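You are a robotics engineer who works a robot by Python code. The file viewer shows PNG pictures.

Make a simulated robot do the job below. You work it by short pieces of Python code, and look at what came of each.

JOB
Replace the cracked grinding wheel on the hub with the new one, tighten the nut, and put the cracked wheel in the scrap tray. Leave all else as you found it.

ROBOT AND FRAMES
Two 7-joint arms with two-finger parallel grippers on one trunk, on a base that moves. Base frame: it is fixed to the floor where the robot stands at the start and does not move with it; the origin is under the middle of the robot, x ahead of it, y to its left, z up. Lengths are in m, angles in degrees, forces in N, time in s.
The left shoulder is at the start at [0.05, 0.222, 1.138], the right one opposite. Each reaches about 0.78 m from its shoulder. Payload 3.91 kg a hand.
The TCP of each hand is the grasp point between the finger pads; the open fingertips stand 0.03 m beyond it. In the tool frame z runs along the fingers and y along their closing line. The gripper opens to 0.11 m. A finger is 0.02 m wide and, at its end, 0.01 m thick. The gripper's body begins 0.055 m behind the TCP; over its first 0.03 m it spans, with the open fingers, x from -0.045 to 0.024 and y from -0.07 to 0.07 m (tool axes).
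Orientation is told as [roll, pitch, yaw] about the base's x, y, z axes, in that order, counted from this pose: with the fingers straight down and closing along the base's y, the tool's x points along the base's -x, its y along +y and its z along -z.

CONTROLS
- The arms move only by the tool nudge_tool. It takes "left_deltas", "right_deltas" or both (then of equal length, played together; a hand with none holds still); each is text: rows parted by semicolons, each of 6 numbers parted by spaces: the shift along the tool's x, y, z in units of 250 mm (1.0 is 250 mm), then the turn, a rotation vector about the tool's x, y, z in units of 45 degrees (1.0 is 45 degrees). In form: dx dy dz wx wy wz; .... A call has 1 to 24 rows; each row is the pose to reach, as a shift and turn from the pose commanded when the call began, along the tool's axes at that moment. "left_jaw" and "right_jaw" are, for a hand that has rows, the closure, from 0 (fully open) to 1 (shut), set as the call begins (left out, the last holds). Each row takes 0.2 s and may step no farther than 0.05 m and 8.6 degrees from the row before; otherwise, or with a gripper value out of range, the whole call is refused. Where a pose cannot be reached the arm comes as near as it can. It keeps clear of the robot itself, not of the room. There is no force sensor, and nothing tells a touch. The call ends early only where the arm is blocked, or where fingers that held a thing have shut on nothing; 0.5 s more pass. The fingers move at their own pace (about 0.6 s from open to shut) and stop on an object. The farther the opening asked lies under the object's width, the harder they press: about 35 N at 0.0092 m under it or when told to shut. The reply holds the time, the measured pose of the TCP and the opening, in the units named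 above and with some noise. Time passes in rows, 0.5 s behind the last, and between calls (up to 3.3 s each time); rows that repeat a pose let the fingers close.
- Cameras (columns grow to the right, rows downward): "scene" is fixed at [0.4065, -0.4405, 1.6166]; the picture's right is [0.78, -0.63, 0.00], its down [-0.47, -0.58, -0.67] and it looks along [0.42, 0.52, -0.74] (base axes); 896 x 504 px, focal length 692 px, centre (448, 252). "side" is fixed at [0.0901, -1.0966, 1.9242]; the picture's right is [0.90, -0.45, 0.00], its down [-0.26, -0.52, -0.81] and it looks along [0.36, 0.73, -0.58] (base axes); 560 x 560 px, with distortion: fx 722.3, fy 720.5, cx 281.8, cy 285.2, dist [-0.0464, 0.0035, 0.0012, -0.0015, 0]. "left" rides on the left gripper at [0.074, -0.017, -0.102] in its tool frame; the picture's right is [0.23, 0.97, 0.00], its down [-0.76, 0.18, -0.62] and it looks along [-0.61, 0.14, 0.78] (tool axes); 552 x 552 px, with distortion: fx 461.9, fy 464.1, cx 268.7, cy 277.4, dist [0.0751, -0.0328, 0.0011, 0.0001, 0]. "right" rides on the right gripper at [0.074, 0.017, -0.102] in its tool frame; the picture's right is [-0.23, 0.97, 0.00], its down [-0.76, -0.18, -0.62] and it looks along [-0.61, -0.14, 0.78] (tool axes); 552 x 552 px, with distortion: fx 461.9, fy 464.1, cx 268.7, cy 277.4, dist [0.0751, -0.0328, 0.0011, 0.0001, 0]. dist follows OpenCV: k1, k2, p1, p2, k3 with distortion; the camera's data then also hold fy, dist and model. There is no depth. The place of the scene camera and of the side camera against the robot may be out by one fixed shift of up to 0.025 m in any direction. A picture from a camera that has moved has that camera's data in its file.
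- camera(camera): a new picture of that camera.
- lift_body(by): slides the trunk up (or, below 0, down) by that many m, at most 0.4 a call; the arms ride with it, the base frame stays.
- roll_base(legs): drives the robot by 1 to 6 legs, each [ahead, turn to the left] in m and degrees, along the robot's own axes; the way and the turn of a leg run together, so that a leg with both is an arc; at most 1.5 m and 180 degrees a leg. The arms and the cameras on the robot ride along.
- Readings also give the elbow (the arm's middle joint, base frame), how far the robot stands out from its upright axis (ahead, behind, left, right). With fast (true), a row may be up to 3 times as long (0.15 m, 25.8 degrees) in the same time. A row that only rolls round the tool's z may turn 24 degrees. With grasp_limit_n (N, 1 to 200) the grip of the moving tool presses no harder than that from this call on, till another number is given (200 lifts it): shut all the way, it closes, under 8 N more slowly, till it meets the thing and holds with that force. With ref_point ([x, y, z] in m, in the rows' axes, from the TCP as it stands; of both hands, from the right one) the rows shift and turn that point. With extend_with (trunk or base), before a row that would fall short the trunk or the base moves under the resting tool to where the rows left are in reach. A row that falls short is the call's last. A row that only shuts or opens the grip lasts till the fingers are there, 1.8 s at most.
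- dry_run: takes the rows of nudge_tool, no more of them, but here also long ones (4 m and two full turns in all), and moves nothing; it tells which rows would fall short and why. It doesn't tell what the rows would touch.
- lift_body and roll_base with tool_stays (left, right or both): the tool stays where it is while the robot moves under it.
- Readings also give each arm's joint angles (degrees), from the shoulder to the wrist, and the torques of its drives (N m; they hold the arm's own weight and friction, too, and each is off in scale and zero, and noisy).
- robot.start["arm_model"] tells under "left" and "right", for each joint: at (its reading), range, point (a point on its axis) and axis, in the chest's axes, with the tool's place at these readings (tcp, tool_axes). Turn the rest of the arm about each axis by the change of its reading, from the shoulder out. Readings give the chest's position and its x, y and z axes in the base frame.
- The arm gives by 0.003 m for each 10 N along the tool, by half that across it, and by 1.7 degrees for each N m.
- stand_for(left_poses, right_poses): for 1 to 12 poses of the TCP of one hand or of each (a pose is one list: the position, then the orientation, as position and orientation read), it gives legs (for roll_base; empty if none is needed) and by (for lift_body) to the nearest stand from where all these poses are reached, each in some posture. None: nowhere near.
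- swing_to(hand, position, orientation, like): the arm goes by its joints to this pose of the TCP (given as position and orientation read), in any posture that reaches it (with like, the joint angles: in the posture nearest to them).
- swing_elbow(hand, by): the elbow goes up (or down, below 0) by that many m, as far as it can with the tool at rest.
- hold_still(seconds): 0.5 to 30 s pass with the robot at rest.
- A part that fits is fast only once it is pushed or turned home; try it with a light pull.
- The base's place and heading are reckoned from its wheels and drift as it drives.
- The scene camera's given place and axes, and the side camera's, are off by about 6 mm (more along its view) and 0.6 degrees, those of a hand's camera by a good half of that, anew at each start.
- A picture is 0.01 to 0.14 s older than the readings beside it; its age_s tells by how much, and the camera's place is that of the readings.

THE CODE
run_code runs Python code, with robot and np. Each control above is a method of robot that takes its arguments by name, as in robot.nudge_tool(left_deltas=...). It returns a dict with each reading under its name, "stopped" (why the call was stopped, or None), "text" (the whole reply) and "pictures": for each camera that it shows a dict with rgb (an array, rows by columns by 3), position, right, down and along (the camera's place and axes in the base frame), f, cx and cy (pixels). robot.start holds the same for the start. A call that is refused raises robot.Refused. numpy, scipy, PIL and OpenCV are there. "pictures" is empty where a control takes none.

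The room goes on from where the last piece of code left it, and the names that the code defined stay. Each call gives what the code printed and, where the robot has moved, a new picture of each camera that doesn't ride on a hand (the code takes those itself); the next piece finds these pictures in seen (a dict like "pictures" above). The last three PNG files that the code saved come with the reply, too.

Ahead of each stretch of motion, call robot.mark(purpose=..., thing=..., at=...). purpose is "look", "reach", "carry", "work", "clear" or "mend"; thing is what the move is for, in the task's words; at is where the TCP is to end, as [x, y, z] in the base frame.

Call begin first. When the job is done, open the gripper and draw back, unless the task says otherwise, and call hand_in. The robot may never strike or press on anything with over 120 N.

Request:
begin()

```text
The code runs in /workdir/runs/start0.
clock: 0.0
left_position: [0.4718, 0.191, 1.1593]
left_orientation: [0.0, -0.1, 0.0]
left_finger_gap: 0.11
left_joint angles: [116.0, 35.6, -89.1, 80.5, -71.2, 108.9, -131.8]
left_joint torques: [12.64, -1.16, 5.24, -1.05, 0.04, 0.05, 0.05]
left_elbow: [0.2764, 0.3776, 1.2516]
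right_position: [0.3639, -0.1724, 1.0964]
right_orientation: [0.1, 0.0, 0.0]
right_finger_gap: 0.1098
right_joint angles: [93.1, 43.9, -63.2, 114.2, -75.0, 115.2, -105.8]
right_joint torques: [8.56, -0.31, 5.65, -0.96, 0.07, 0.09, -0.08]
right_elbow: [0.2778, -0.4187, 1.1611]
trunk travel left (down, up): [-0.38, 0.102]
robot x, y, heading: [-0.0008, 0.0013, -0.1]
stands out: [0.52, 0.293, 0.442, 0.484]
chest position: [-0.0002, 0.0005, 1.1371]
chest axes: [[1.0, 0.0, 0.0], [0.0, 1.0, 0.0], [0.0, 0.0, 1.0]]
at 0 s; pictures: scene, side
```

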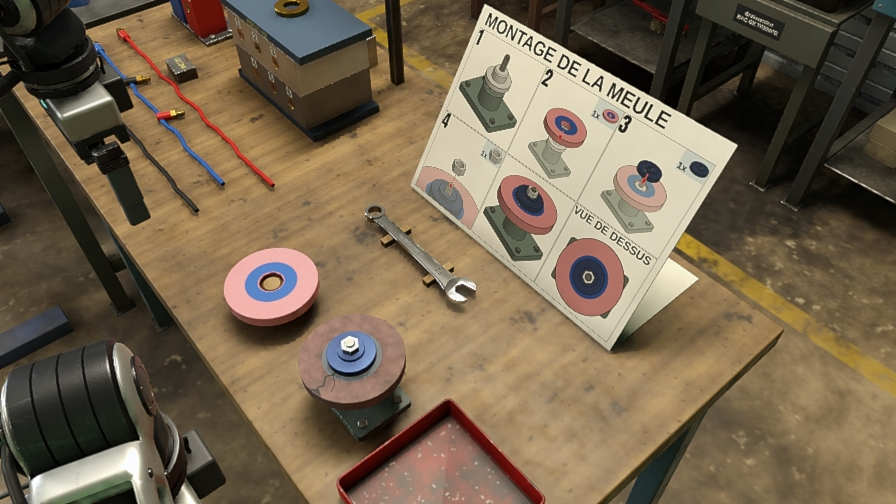

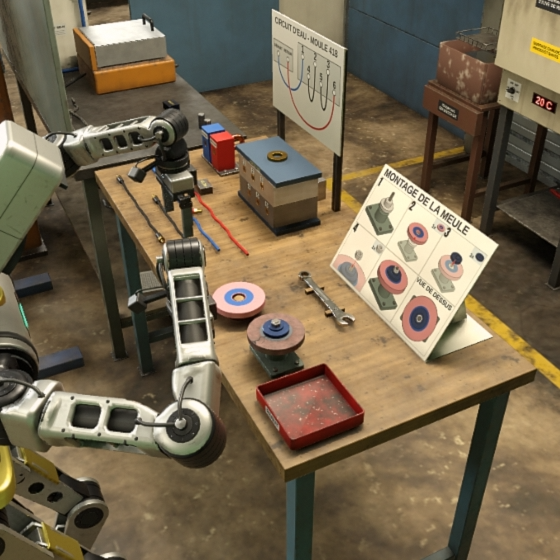

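```python
import cv2, json
from PIL import Image
s=robot.start
print(s.keys())
for k,v in s['pictures'].items():
    print(k,{a:b for a,b in v.items() if a!='rgb'})
print(s['arm_model'])
def save(p,name,box=None,sc=1):
    im=Image.fromarray(p['rgb'] if isinstance(p,dict) else p)
    if box: im=im.crop(box)
    if sc!=1: im=im.resize((int(im.width*sc),int(im.height*sc)),Image.BICUBIC)
    im.save(name)
L=robot.camera(camera='left'); Rr=robot.camera(camera='right')
print(L['text'])
save(L['pictures']['left'],'l.png',sc=1.5); save(Rr['pictures']['right'],'r.png',sc=1.5)
save(s['pictures']['scene'],'s.png',(400,0,760,360),3)
```

```text
dict_keys(['stopped', 'text', 'clock', 'left_position', 'left_orientation', 'left_finger_gap', 'left_joint angles', 'left_joint torques', 'left_elbow', 'right_position', 'right_orientation', 'right_finger_gap', 'right_joint angles', 'right_joint torques', 'right_elbow', 'trunk travel left (down, up)', 'robot x, y, heading', 'stands out', 'chest position', 'chest axes', 'pictures', 'arm_model'])
scene {'position': array([ 0.4065, -0.4405,  1.6166]), 'right': array([ 0.7755, -0.6313,  0.    ]), 'down': array([-0.4702, -0.5776, -0.6673]), 'along': array([ 0.4213,  0.5175, -0.7448]), 'f': 692.4, 'cx': 448.0, 'cy': 252.0, 'age_s': 0.104}
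right {'position': array([ 0.2906, -0.1562,  1.197 ]), 'right': array([ 2.285e-01,  9.735e-01, -4.000e-04]), 'down': array([ 0.762 , -0.1787,  0.6224]), 'along': array([ 0.6059, -0.1427, -0.7827]), 'f': 461.9, 'cx': 268.7, 'cy': 277.4, 'fy': 464.1, 'dist': array([ 0.0751, -0.0328,  0.0011,  0.0001,  0.    ]), 'model': 'radial', 'age_s': 0.089}
left {'position': array([0.3974, 0.1732, 1.261 ]), 'right': array([-0.2285,  0.9735,  0.0011]), 'down': array([0.7606, 0.1778, 0.6245]), 'along': array([ 0.6078,  0.1436, -0.781 ]), 'f': 461.9, 'cx': 268.7, 'cy': 277.4, 'fy': 464.1, 'dist': array([ 0.0751, -0.0328,  0.0011,  0.0001,  0.    ]), 'model': 'radial', 'age_s': 0.087}
side {'position': array([ 0.0901, -1.0966,  1.9242]), 'right': array([ 0.8955, -0.445 ,  0.    ]), 'down': array([-0.2585, -0.5203, -0.8139]), 'along': array([ 0.3622,  0.7289, -0.581 ]), 'f': 722.3, 'cx': 281.8, 'cy': 285.2, 'fy': 720.5, 'dist': array([-0.0464,  0.0035,  0.0012, -0.0015,  0.    ]), 'model': 'radial', 'age_s': 0.103}
{'left': {'at': [116.01, 35.59, -89.08, 80.5, -71.16, 108.93, -131.75], 'range': [[-66.0, 170.0], [-23.0, 147.0], [-147.0, 147.0], [2.0, 144.0], [-164.0, 164.0], [-115.0, 115.0], [-172.0, 172.0]], 'point': [[0.05, 0.1578, 0.0], [0.05, 0.2222, 0.0], [0.1152, 0.2742, 0.0318], [0.2778, 0.3792, 0.1115], [0.3485, 0.3283, 0.1476], [0.4718, 0.19, 0.2112], [0.4719, 0.1901, 0.1562]], 'axis': [[0.0, -1.0, 0.0], [-0.4386, 0.0, 0.8987], [-0.7308, -0.582, -0.3566], [0.4469, -0.0131, -0.8945], [-0.6294, 0.706, -0.3248], [0.746, 0.666, 0.002], [-0.0018, -0.001, 1.0]], 'slides': [False, False, False, False, False, False, False], 'tcp': [0.4721, 0.1902, 0.0212], 'tool_axes': [[-1.0, -0.0001, -0.0018], [-0.0001, 1.0, 0.001], [0.0018, 0.001, -1.0]]}, 'right': {'at': [93.1, 43.89, -63.19, 114.22, -75.01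, 115.16, -105.77], 'range': [[-66.0, 170.0], [-23.0, 147.0], [-147.0, 147.0], [2.0, 144.0], [-164.0, 164.0], [-115.0, 115.0], [-172.0, 172.0]], 'point': [[0.05, -0.1578, 0.0], [0.05, -0.2222, 0.0], [0.1142, -0.2841, 0.0035], [0.276, -0.4157, 0.0213], [0.3167, -0.3428, 0.0652], [0.3648, -0.1722, 0.1484], [0.3648, -0.1722, 0.0934]], 'axis': [[0.0, -1.0, 0.0], [0.0541, 0.0, -0.9985], [0.7196, -0.6933, 0.039], [-0.3606, -0.325, 0.8743], [0.246, 0.871, 0.4253], [-0.9624, 0.2718, 0.0], [0.0, 0.0001, -1.0]], 'slides': [False, False, False, False, False, False, False], 'tcp': [0.3648, -0.1722, -0.0416], 'tool_axes': [[-1.0, 0.0, 0.0], [0.0, 1.0, 0.0001], [0.0, 0.0001, -1.0]]}}
taken
at 0 s; pictures: l.png, r.png, s.png
```

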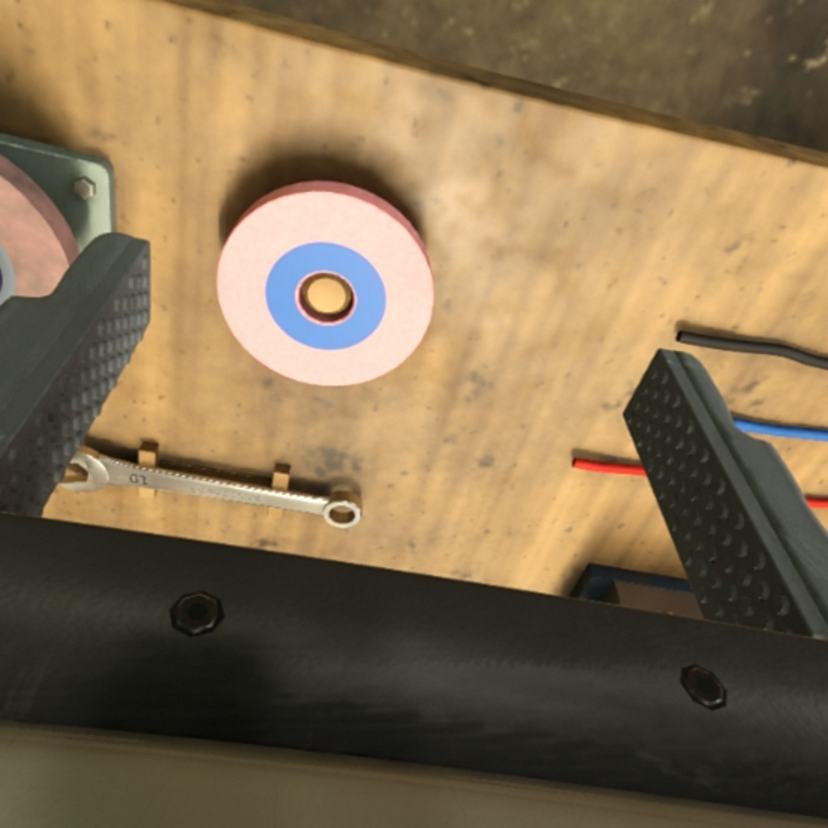

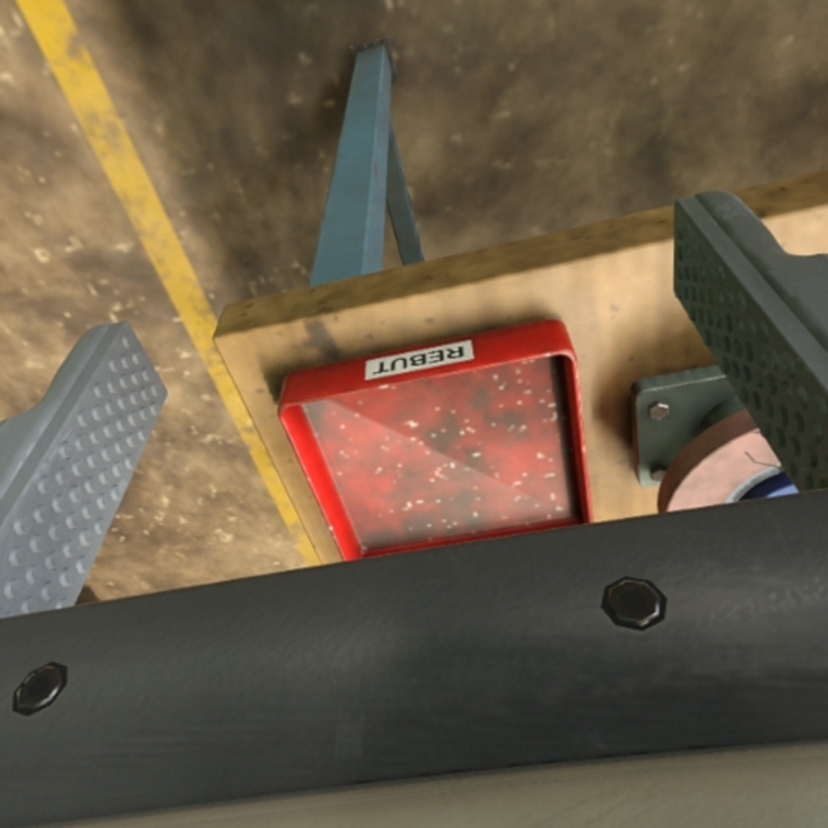

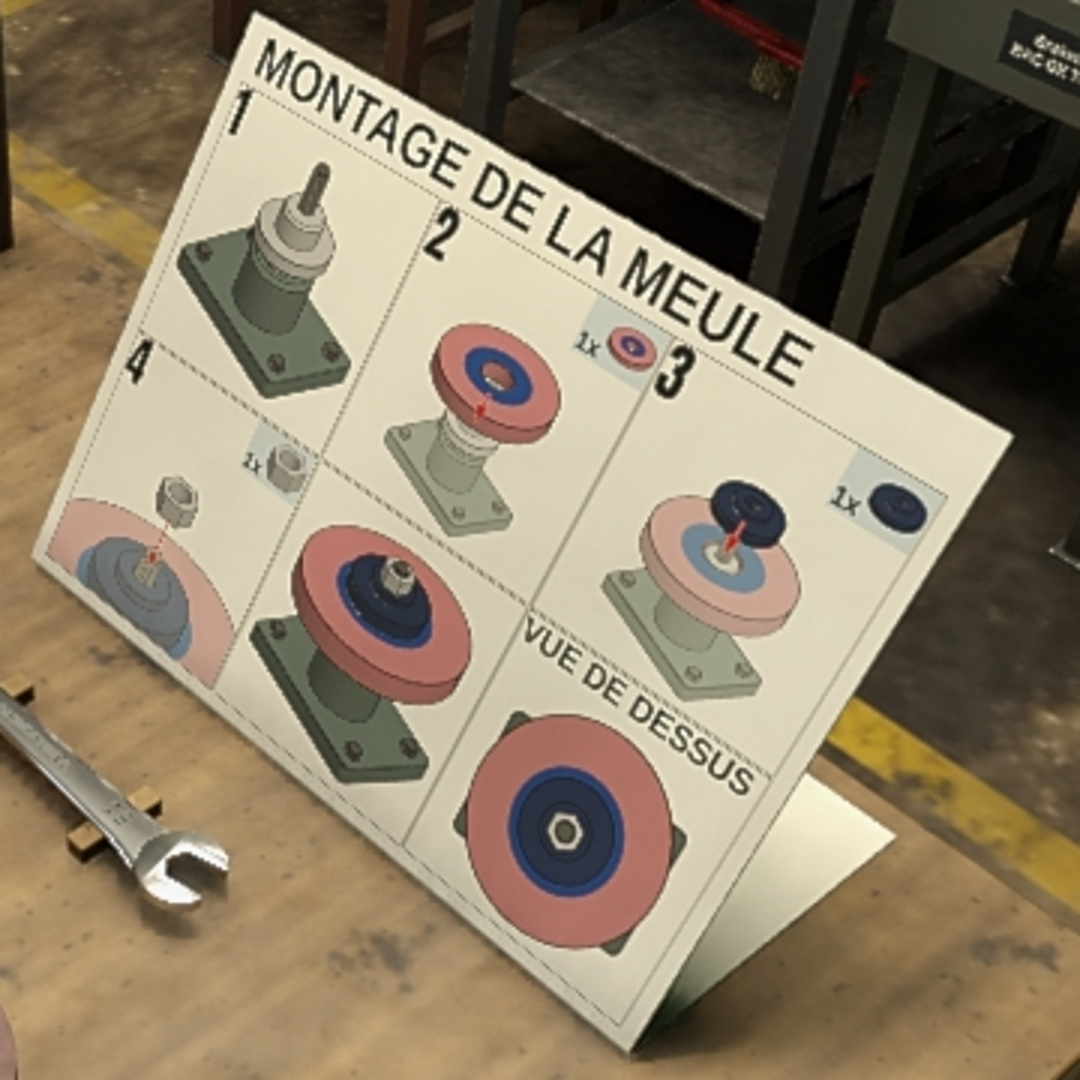

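```python
def avg(cam,n=6):
    ps=[robot.camera(camera=cam)['pictures'][cam] for _ in range(n)]
    p=dict(ps[-1]); p['rgb']=np.clip(np.mean([q['rgb'].astype(float) for q in ps],0),0,255).astype(np.uint8)
    for k in ['position','right','down','along']:
        p[k]=np.mean([q[k] for q in ps],0)
    return p
P0={c:avg(c) for c in ['scene','side','left','right']}
def grid(p,name,box,sc,step=10,pts=None):
    im=Image.fromarray(p['rgb']).crop(box); im=im.resize((int(im.width*sc),int(im.height*sc)),Image.BICUBIC)
    a=np.array(im).copy()
    for x in range((box[0]//step+1)*step,box[2],step):
        X=int((x-box[0]+.5)*sc); cv2.line(a,(X,0),(X,8),(255,255,0),1); cv2.putText(a,str(x),(X-12,20),0,.4,(255,255,0),1)
    for y in range((box[1]//step+1)*step,box[3],step):
        Y=int((y-box[1]+.5)*sc); cv2.line(a,(0,Y),(8,Y),(255,255,0),1); cv2.putText(a,str(y),(10,Y+4),0,.4,(255,255,0),1)
    if pts is not None:
        for u in pts:
            cv2.circle(a,(int(round((u[0]-box[0]+.5)*sc)),int(round((u[1]-box[1]+.5)*sc))),1,(0,255,0),-1)
    Image.fromarray(a).save(name)
grid(P0['scene'],'a.png',(210,230,430,450),5)
grid(P0['scene'],'b.png',(350,190,490,320),7)
grid(P0['side'],'c.png',(200,255,380,455),5)
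```

```text
at 0 s; pictures: a.png, b.png, c.png
```

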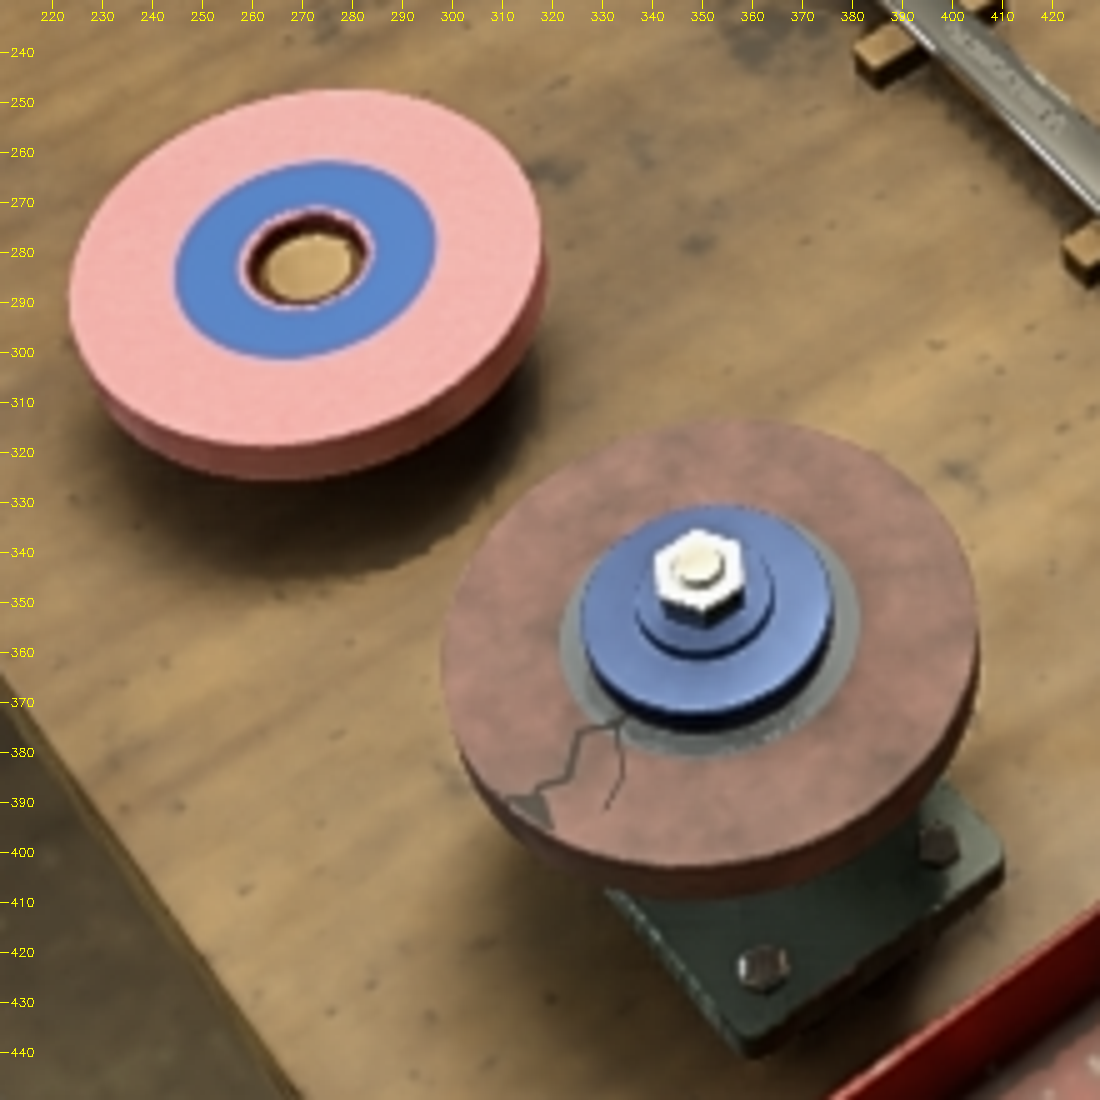

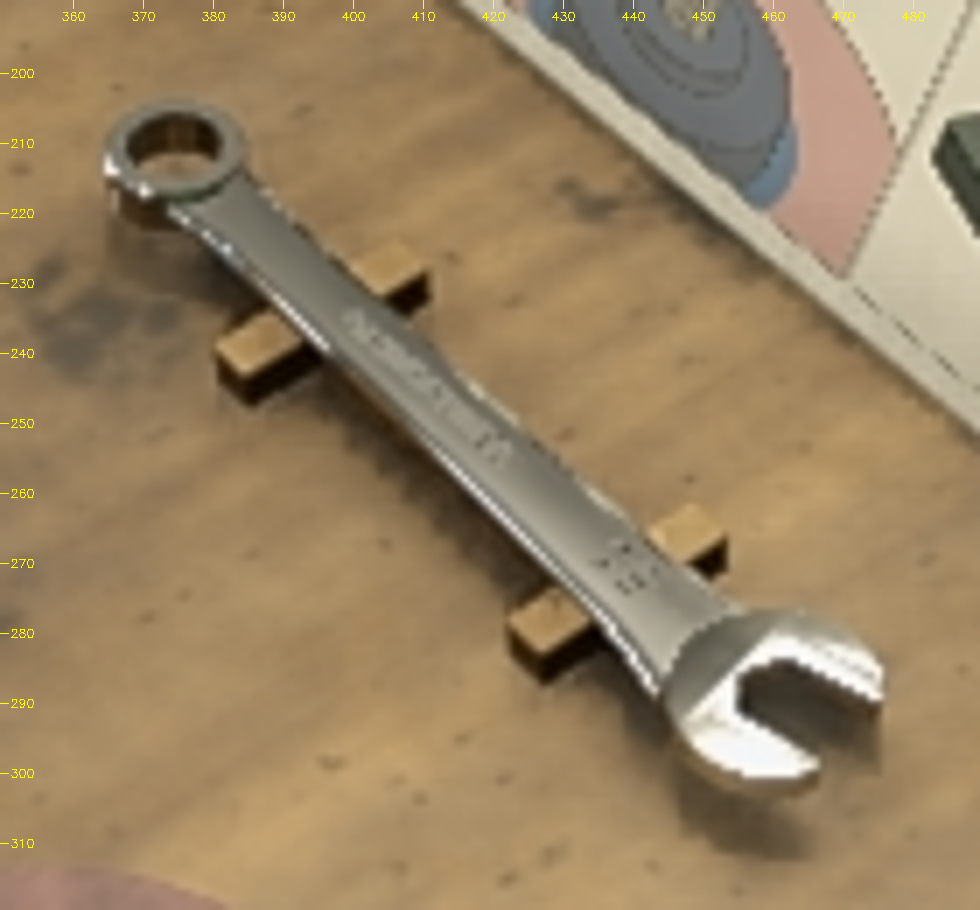

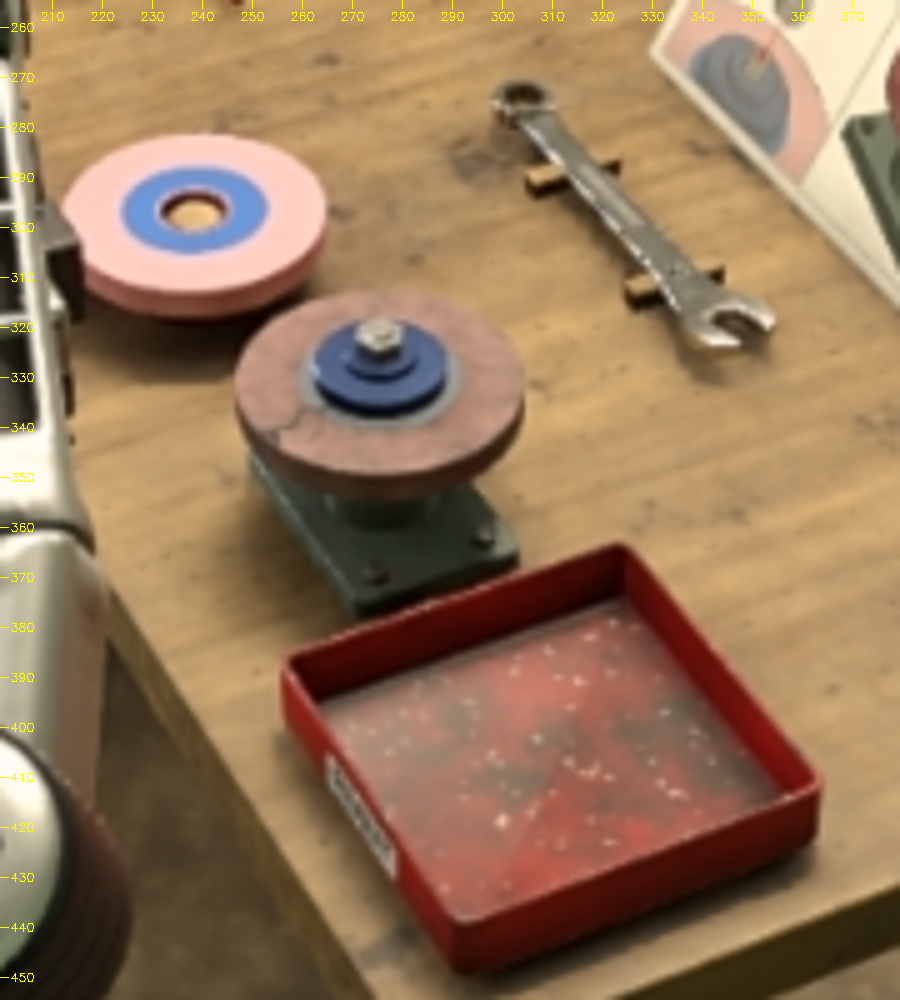

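```python
grid(P0['left'],'a.png',(20,270,260,370),5)
grid(P0['left'],'b.png',(0,70,310,280),4)
grid(P0['right'],'c.png',(130,170,552,390),3)
```

```text
at 0 s; pictures: a.png, b.png, c.png
```

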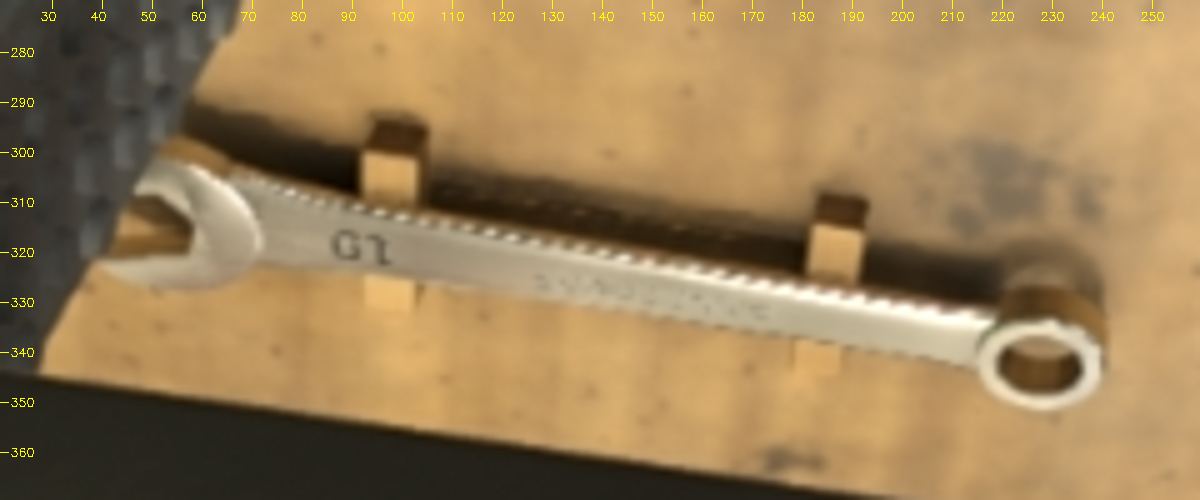

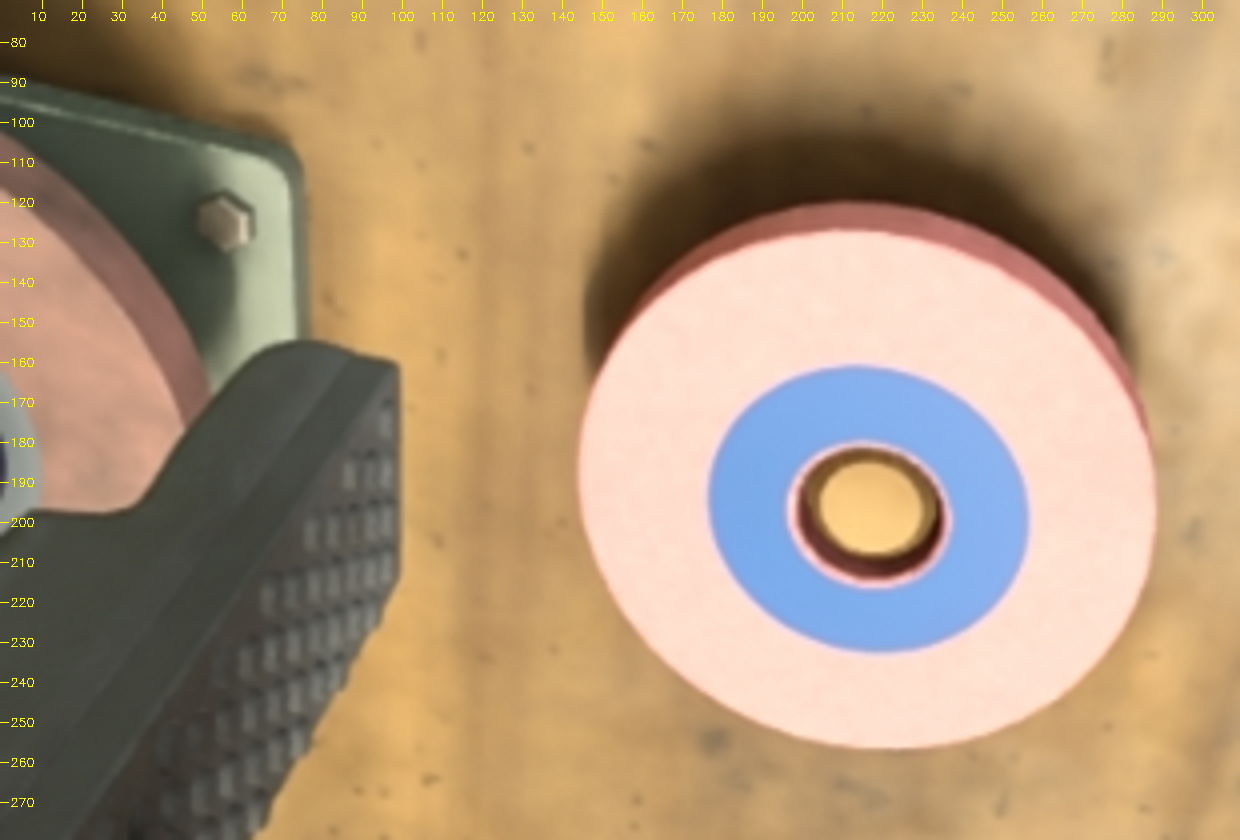

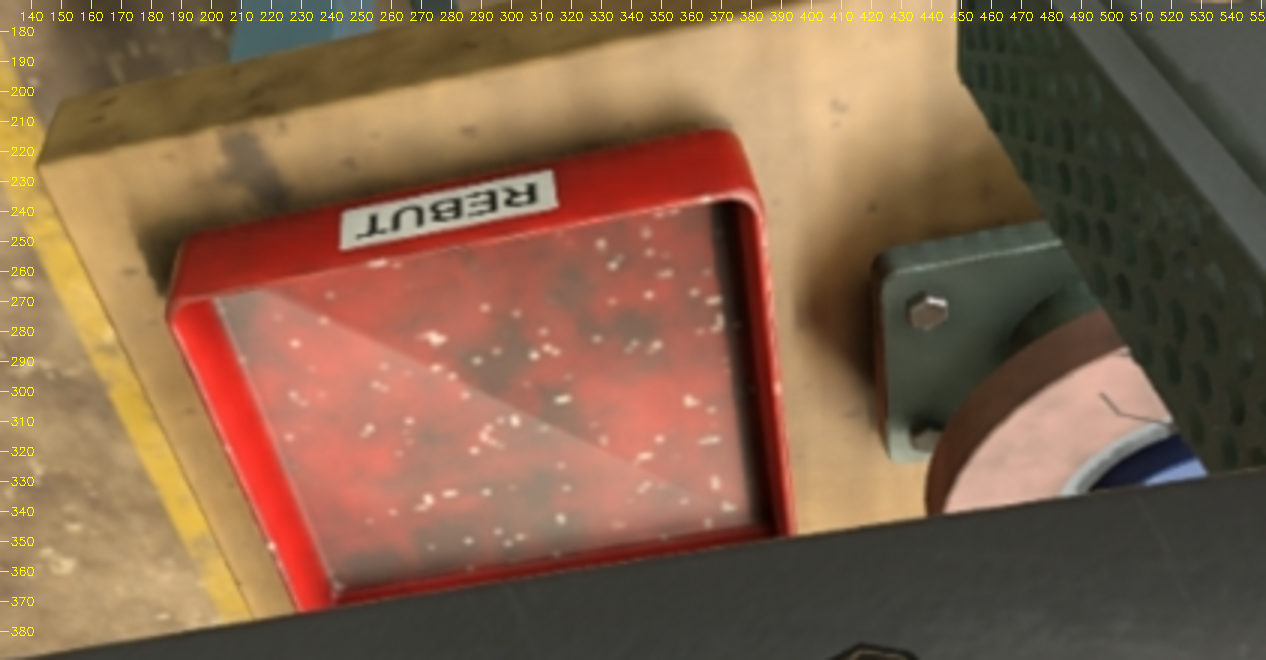

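```python
from scipy.spatial.transform import Rotation as Rot
from scipy.optimize import least_squares
np.set_printoptions(precision=4,suppress=True,linewidth=150)
def KD(p):
    K=np.array([[p['f'],0,p['cx']],[0,p.get('fy',p['f']),p['cy']],[0,0,1.]]); D=np.array(p.get('dist',np.zeros(5)),float); return K,D
def RC(p):
    M=np.array([p['right'],p['down'],p['along']],float); u,_,v=np.linalg.svd(M); return u@v
def ray(p,uv):
    K,D=KD(p); n=cv2.undistortPoints(np.array(uv,float).reshape(-1,1,2),K,D).reshape(-1,2)
    d=np.c_[n,np.ones(len(n))]@RC(p); d/=np.linalg.norm(d,axis=1)[:,None]
    return d[0] if np.ndim(uv)==1 else d
def proj(p,X):
    K,D=KD(p); Xc=(np.array(X,float).reshape(-1,3)-p['position'])@RC(p).T
    u=cv2.projectPoints(Xc,np.zeros(3),np.zeros(3),K,D)[0].reshape(-1,2)
    return u[0] if np.ndim(X)==1 else u
def onz(p,uv,z):
    d=ray(p,uv); o=np.array(p['position'])
    return o+d*((z-o[2])/d[...,2])[...,None]
def tri(obs):
    A=np.zeros((3,3));b=np.zeros(3)
    for p,uv in obs:
        d=ray(p,uv);M=np.eye(3)-np.outer(d,d);A+=M;b+=M@p['position']
    X=np.linalg.solve(A,b)
    return X,[np.round(proj(p,X)-uv,1) for p,uv in obs]
OB={'newc':{'scene':(270.6,281),'side':(238.2,296.4),'left':(216.3,197.6)},
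'ring':{'scene':(374.2,210.4),'side':(303.8,274),'left':(227.3,342)},
'boltNR':{'scene':(362,422.5),'side':(274.6,368.6),'right':(438.8,274)},
'boltFR':{'scene':(397,398),'side':(296.6,361),'right':(438.5,316)},
'stud':{'scene':(349.5,342),'side':(275,320.3)},
'blkA':{'scene':(382.3,240.7),'side':(305.3,289.5),'left':(186.5,314.8)},
'blkB':{'scene':(424.3,279.8),'side':(325.3,311.8),'left':(97.5,300.3)},
'trayFL':{'scene':(449,399),'side':(323.6,363)},
'trayNL':{'scene':(338,481),'side':(256.3,387),'right':(381,237)},
'trayNR':{'side':(291,439),'right':(186,274)},
'trayFR':{'side':(363.5,411),'scene':(546,498)},
'tabNR':{'side':(284,469),'right':(143,225)},
'tabFR':{'side':(537,371),'scene':(784,329)},
'crack':{'scene':(330.4,391),'right':(497,301)},
}
for k,o in OB.items():
    print(k,*tri([(P0[c],u) for c,u in o.items()]))
    if len(o)==3: print('    fixed only',tri([(P0[c],u) for c,u in o.items() if c in('scene','side')])[0])
```

```text
newc [0.5998 0.1715 0.9078] [array([ 0.6, -7.6]), array([-2.2,  3.9]), array([-3.8,  1.6])]
    fixed only [0.5776 0.1063 0.9702]
ring [0.798  0.2152 0.8835] [array([ 1.1, -6.9]), array([-2. ,  3.9]), array([-2.1,  0.7])]
    fixed only [0.7578 0.1422 0.952 ]
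boltNR [ 0.5781 -0.0679  0.8796] [array([-0.9, -3.9]), array([-2.6,  5.3]), array([ 2.7, 10.1])]
    fixed only [ 0.5692 -0.0936  0.9191]
boltFR [ 0.6305 -0.0676  0.879 ] [array([-0.1, -4.1]), array([-2.7,  5.7]), array([3.5, 9.5])]
    fixed only [ 0.6181 -0.0947  0.9213]
stud [ 0.5906 -0.0534  1.0102] [array([ 2. , -0.4]), array([-1.1, -0. ])]
blkA [0.7746 0.1631 0.8755] [array([ 0.8, -7.2]), array([-2.2,  4.3]), array([-2.3,  1.7])]
    fixed only [0.7384 0.0974 0.9419]
blkB [0.7765 0.065  0.874 ] [array([ 0.8, -6.7]), array([-2.1,  4.2]), array([-2.4,  2. ])]
    fixed only [0.7489 0.0204 0.9253]
trayFL [ 0.6583 -0.1381  0.9338] [array([ 2.9, -1.1]), array([-1.7,  0.3])]
trayNL [ 0.5135 -0.1174  0.8978] [array([-2. , -4.2]), array([-2.4,  4.7]), array([ 1. , 10.6])]
    fixed only [ 0.5089 -0.1378  0.9304]
trayNR [ 0.5112 -0.2742  0.9025] [array([-3.3,  3.8]), array([ 4.6, 10.5])]
trayFR [ 0.666  -0.2839  0.9239] [array([-1.4,  0.4]), array([ 2.4, -1.1])]
tabNR [ 0.4791 -0.3058  0.8684] [array([-4.2,  3.8]), array([ 4.7, 11.8])]
tabFR [ 1.0983 -0.3053  0.8644] [array([-1.8,  1.7]), array([ 2.9, -2.9])]
crack [ 0.5593 -0.0419  0.9291] [array([-0.1, -0.4]), array([-0.6, -0.2])]
at 0 s; pictures: none, as the robot has not moved
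```

```python
Lp=np.array(s['left_position'])
tips=np.array([Lp+[a,b,-0.03] for a in(-.01,.01) for b in(-.065,-.055,.055,.065)])
grid(P0['scene'],'a.png',(0,0,200,250),4.5,pts=proj(P0['scene'],tips))
grid(P0['side'],'b.png',(110,100,240,330),5,pts=proj(P0['side'],tips))
grid(P0['side'],'c.png',(0,230,330,560),3)
```

```text
at 0 s; pictures: a.png, b.png, c.png
```

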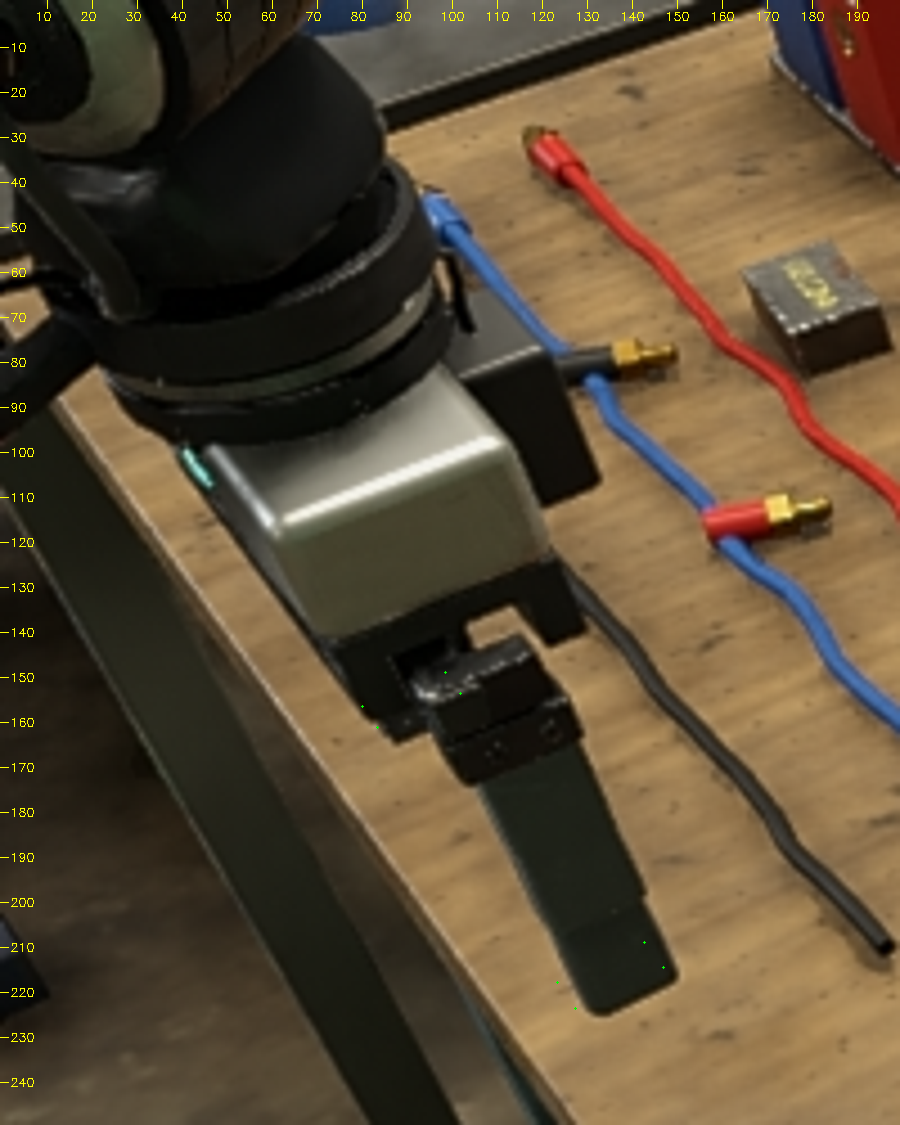

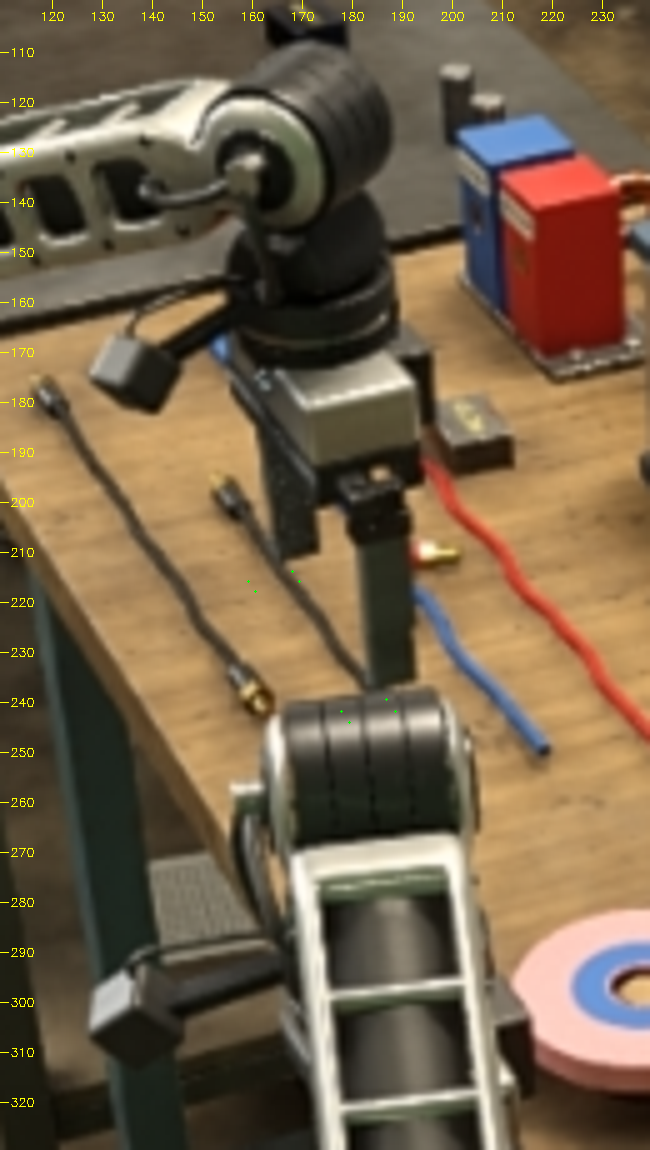

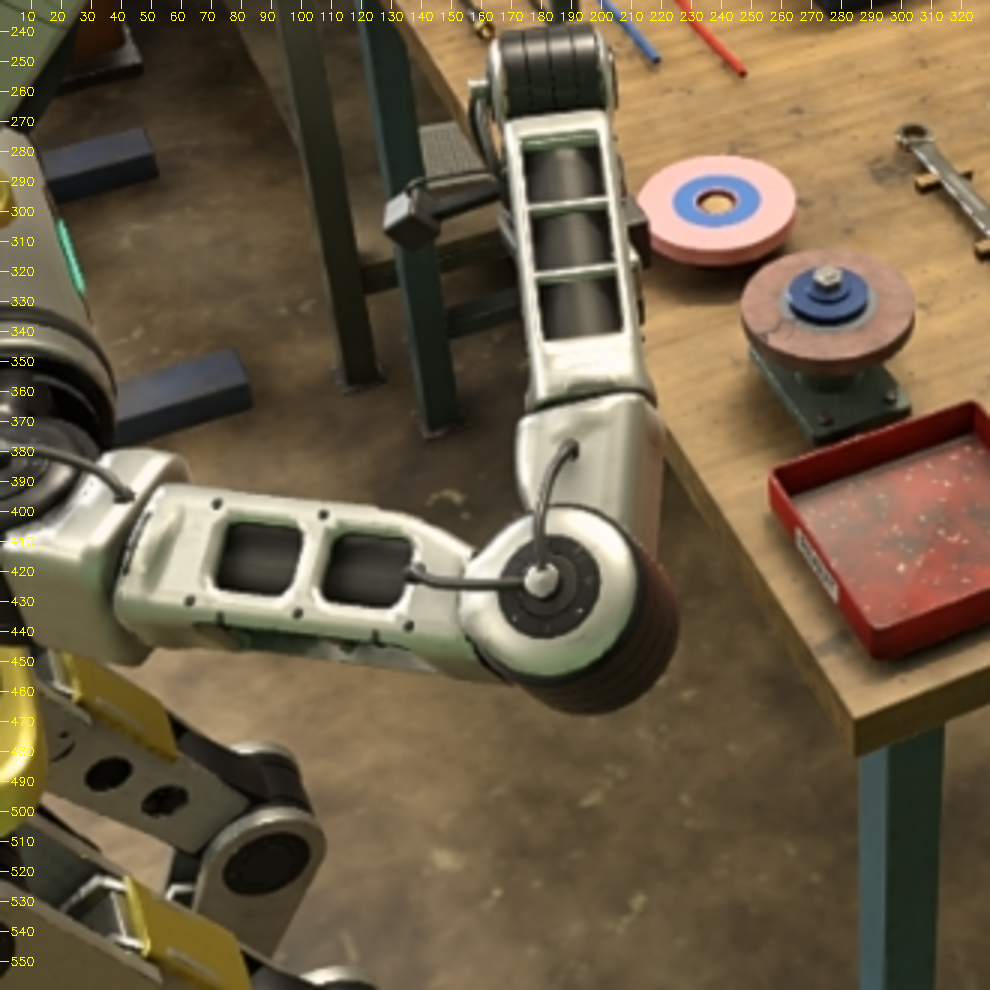

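```python
R0=np.diag([-1.,1,-1])
def o2R(o): return Rot.from_euler('xyz',o,degrees=True).as_matrix()@R0
def R2o(R): return Rot.from_matrix(R@R0).as_euler('xyz',degrees=True)
print({k:v for k,v in L.items() if k!='pictures'})
# nominal hand-eye
HE={}
for h,sg in(('left',-1),('right',1)):
    pos=np.array([0.074,sg*0.0174,-0.102])
    al=np.array([-0.6063,-sg*0.1423,0.7824]); ri=np.array([-sg*0.2285,0.9735,0]); al/=np.linalg.norm(al); ri/=np.linalg.norm(ri)
    HE[h]=(pos,np.array([ri,np.cross(al,ri),al]))
def toolof(p,h):
    R=RC(p).T@HE[h][1]; u,_,v=np.linalg.svd(R); R=u@v
    return p['position']-R@HE[h][0],R
for h in('left','right'):
    t,R=toolof(P0[h],h); print(t,R2o(R))
    ps=[robot.camera(camera=h)['pictures'][h] for _ in range(5)]
    print(np.array([np.r_[q['position'],q['along']] for q in ps]))
    pts=[[x,y,z] for y in(-.055,.055) for x in(-.01,.01) for z in np.arange(-.04,.0301,.005)]+[[x,y,.03] for y in(-.065,-.055,.055,.065) for x in np.arange(-.01,.0101,.002)]
    grid(P0[h],h+'.png',(0,100,552,440),2.5,step=20,pts=proj(P0[h],t+np.array(pts)@R.T))
```

```text
{'stopped': None, 'text': 'taken', 'taken': ''}
[0.4716 0.1908 1.1592] [ 0.092  -0.108   0.0005]
[[ 0.3974  0.1732  1.261   0.6078  0.1436 -0.781 ]
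 [ 0.3974  0.1732  1.261   0.6078  0.1436 -0.781 ]
 [ 0.3974  0.1732  1.261   0.6078  0.1436 -0.781 ]
 [ 0.3974  0.1732  1.261   0.6078  0.1436 -0.781 ]
 [ 0.3974  0.1732  1.261   0.6078  0.1436 -0.781 ]]
[ 0.3645 -0.1736  1.095 ] [-0.0185  0.0304 -0.0052]
[[ 0.2906 -0.1562  1.197   0.6059 -0.1427 -0.7827]
 [ 0.2906 -0.1562  1.197   0.6059 -0.1427 -0.7827]
 [ 0.2906 -0.1562  1.197   0.6059 -0.1427 -0.7827]
 [ 0.2906 -0.1562  1.197   0.6059 -0.1427 -0.7827]
 [ 0.2906 -0.1562  1.197   0.6059 -0.1427 -0.7827]]
at 0 s; pictures: left.png, right.png
```

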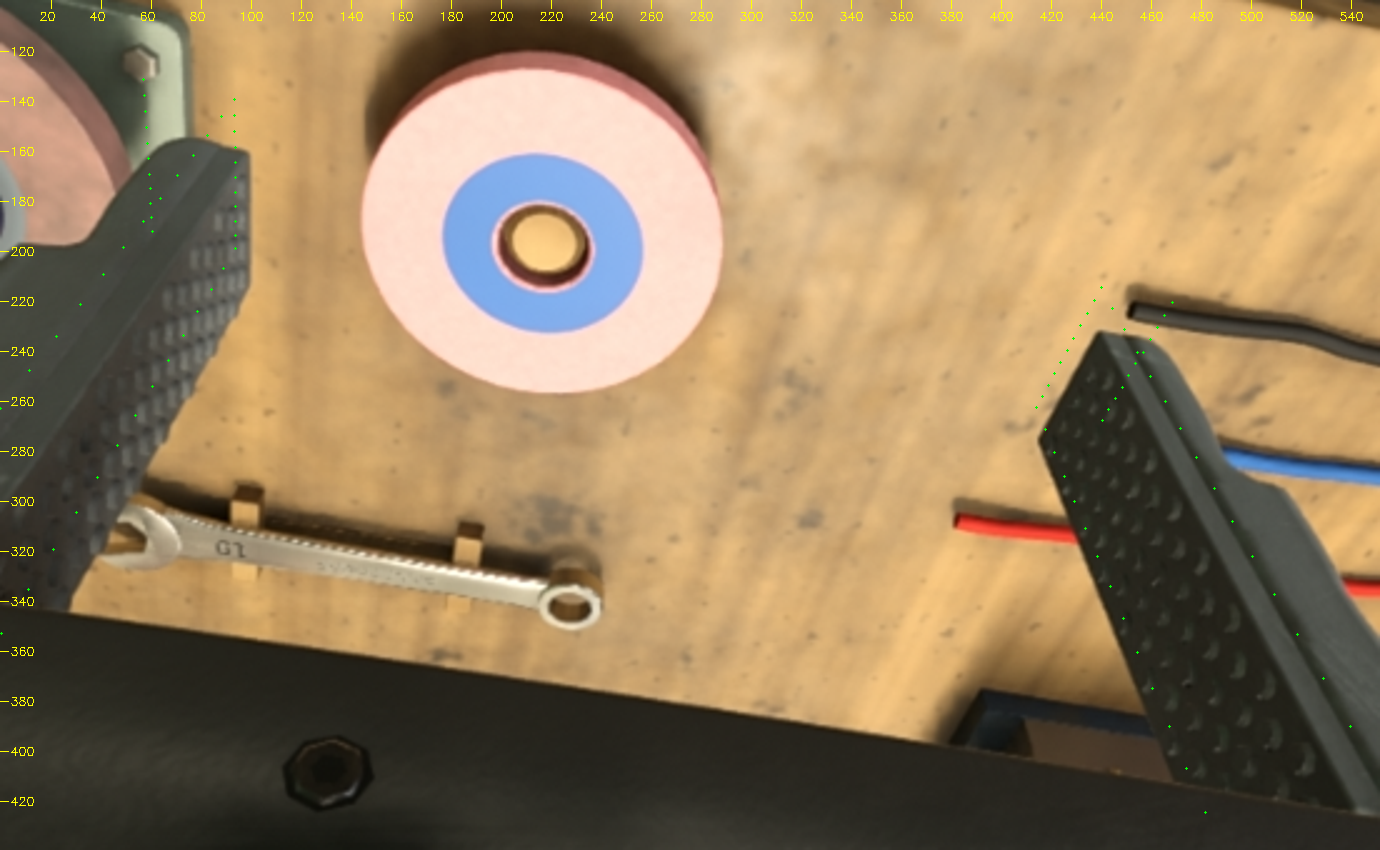

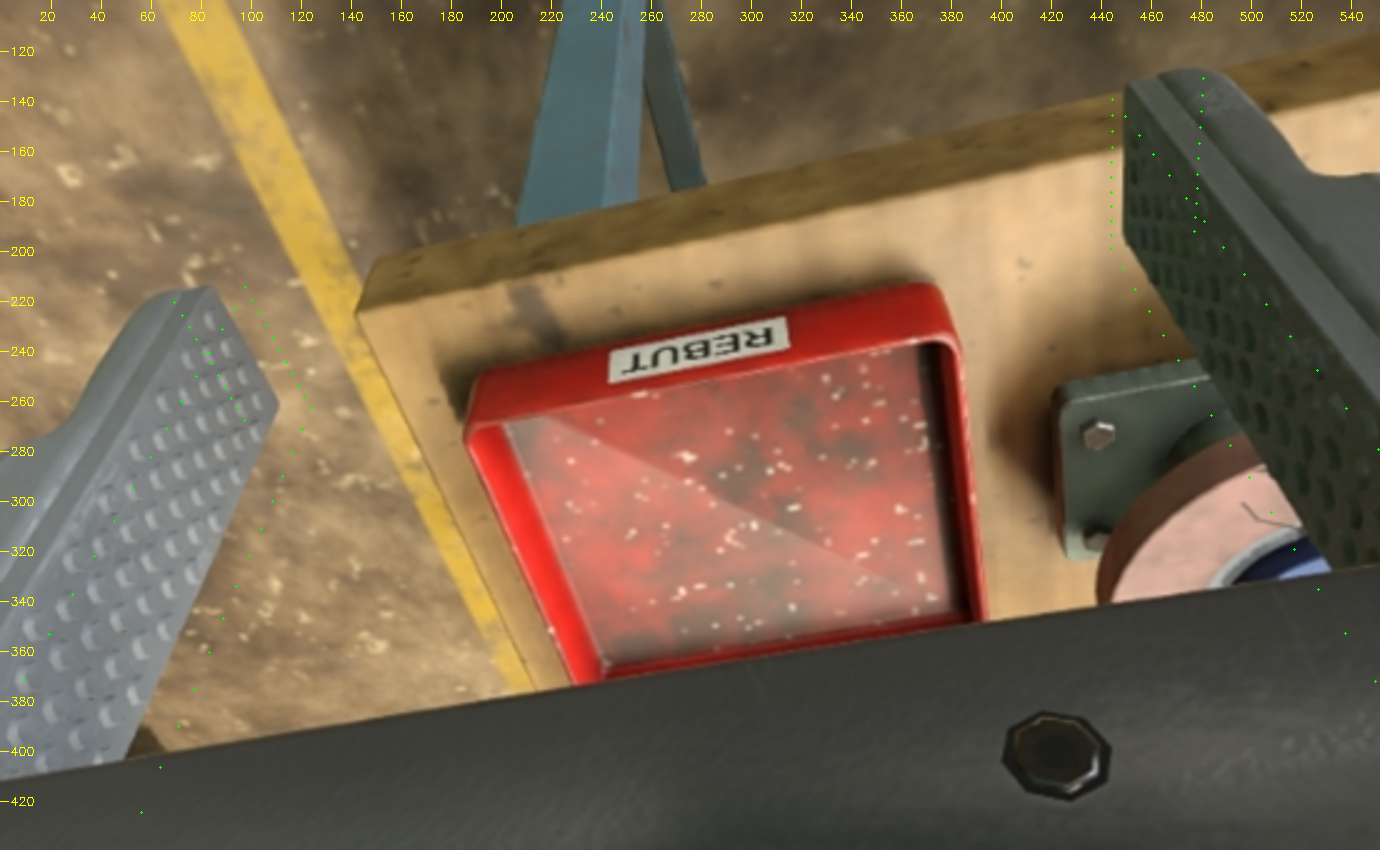

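```python
def tiles(items,name,r=16,sc=10,ncol=4):
    out=[]
    for p,uv in items:
        x,y=int(round(uv[0])),int(round(uv[1]))
        grid(p,'_t.jpg',(x-r,y-r,x+r,y+r),sc,step=5,pts=[uv]); out.append(np.array(Image.open('_t.jpg')))
    while len(out)%ncol: out.append(out[0]*0)
    Image.fromarray(np.vstack([np.hstack(out[i:i+ncol]) for i in range(0,len(out),ncol)])).save(name)
def bright(p,g=.6):
    q=dict(p); q['rgb']=(255*(p['rgb']/255.)**g).astype(np.uint8); return q
bl,br=bright(P0['left']),bright(P0['right'])
tiles([(bl,u) for u in[(99,160.5),(99,214),(439,232),(415,275.5),(131,409),(469,457.5)]],'a.png',r=20,ncol=3)
tiles([(br,u) for u in[(449.5,133.5),(448.5,194),(83,214),(111,262),(422.5,401.5),(26.5,458.5)]],'b.png',r=20,ncol=3)
```

```text
at 0 s; pictures: a.png, b.png
```

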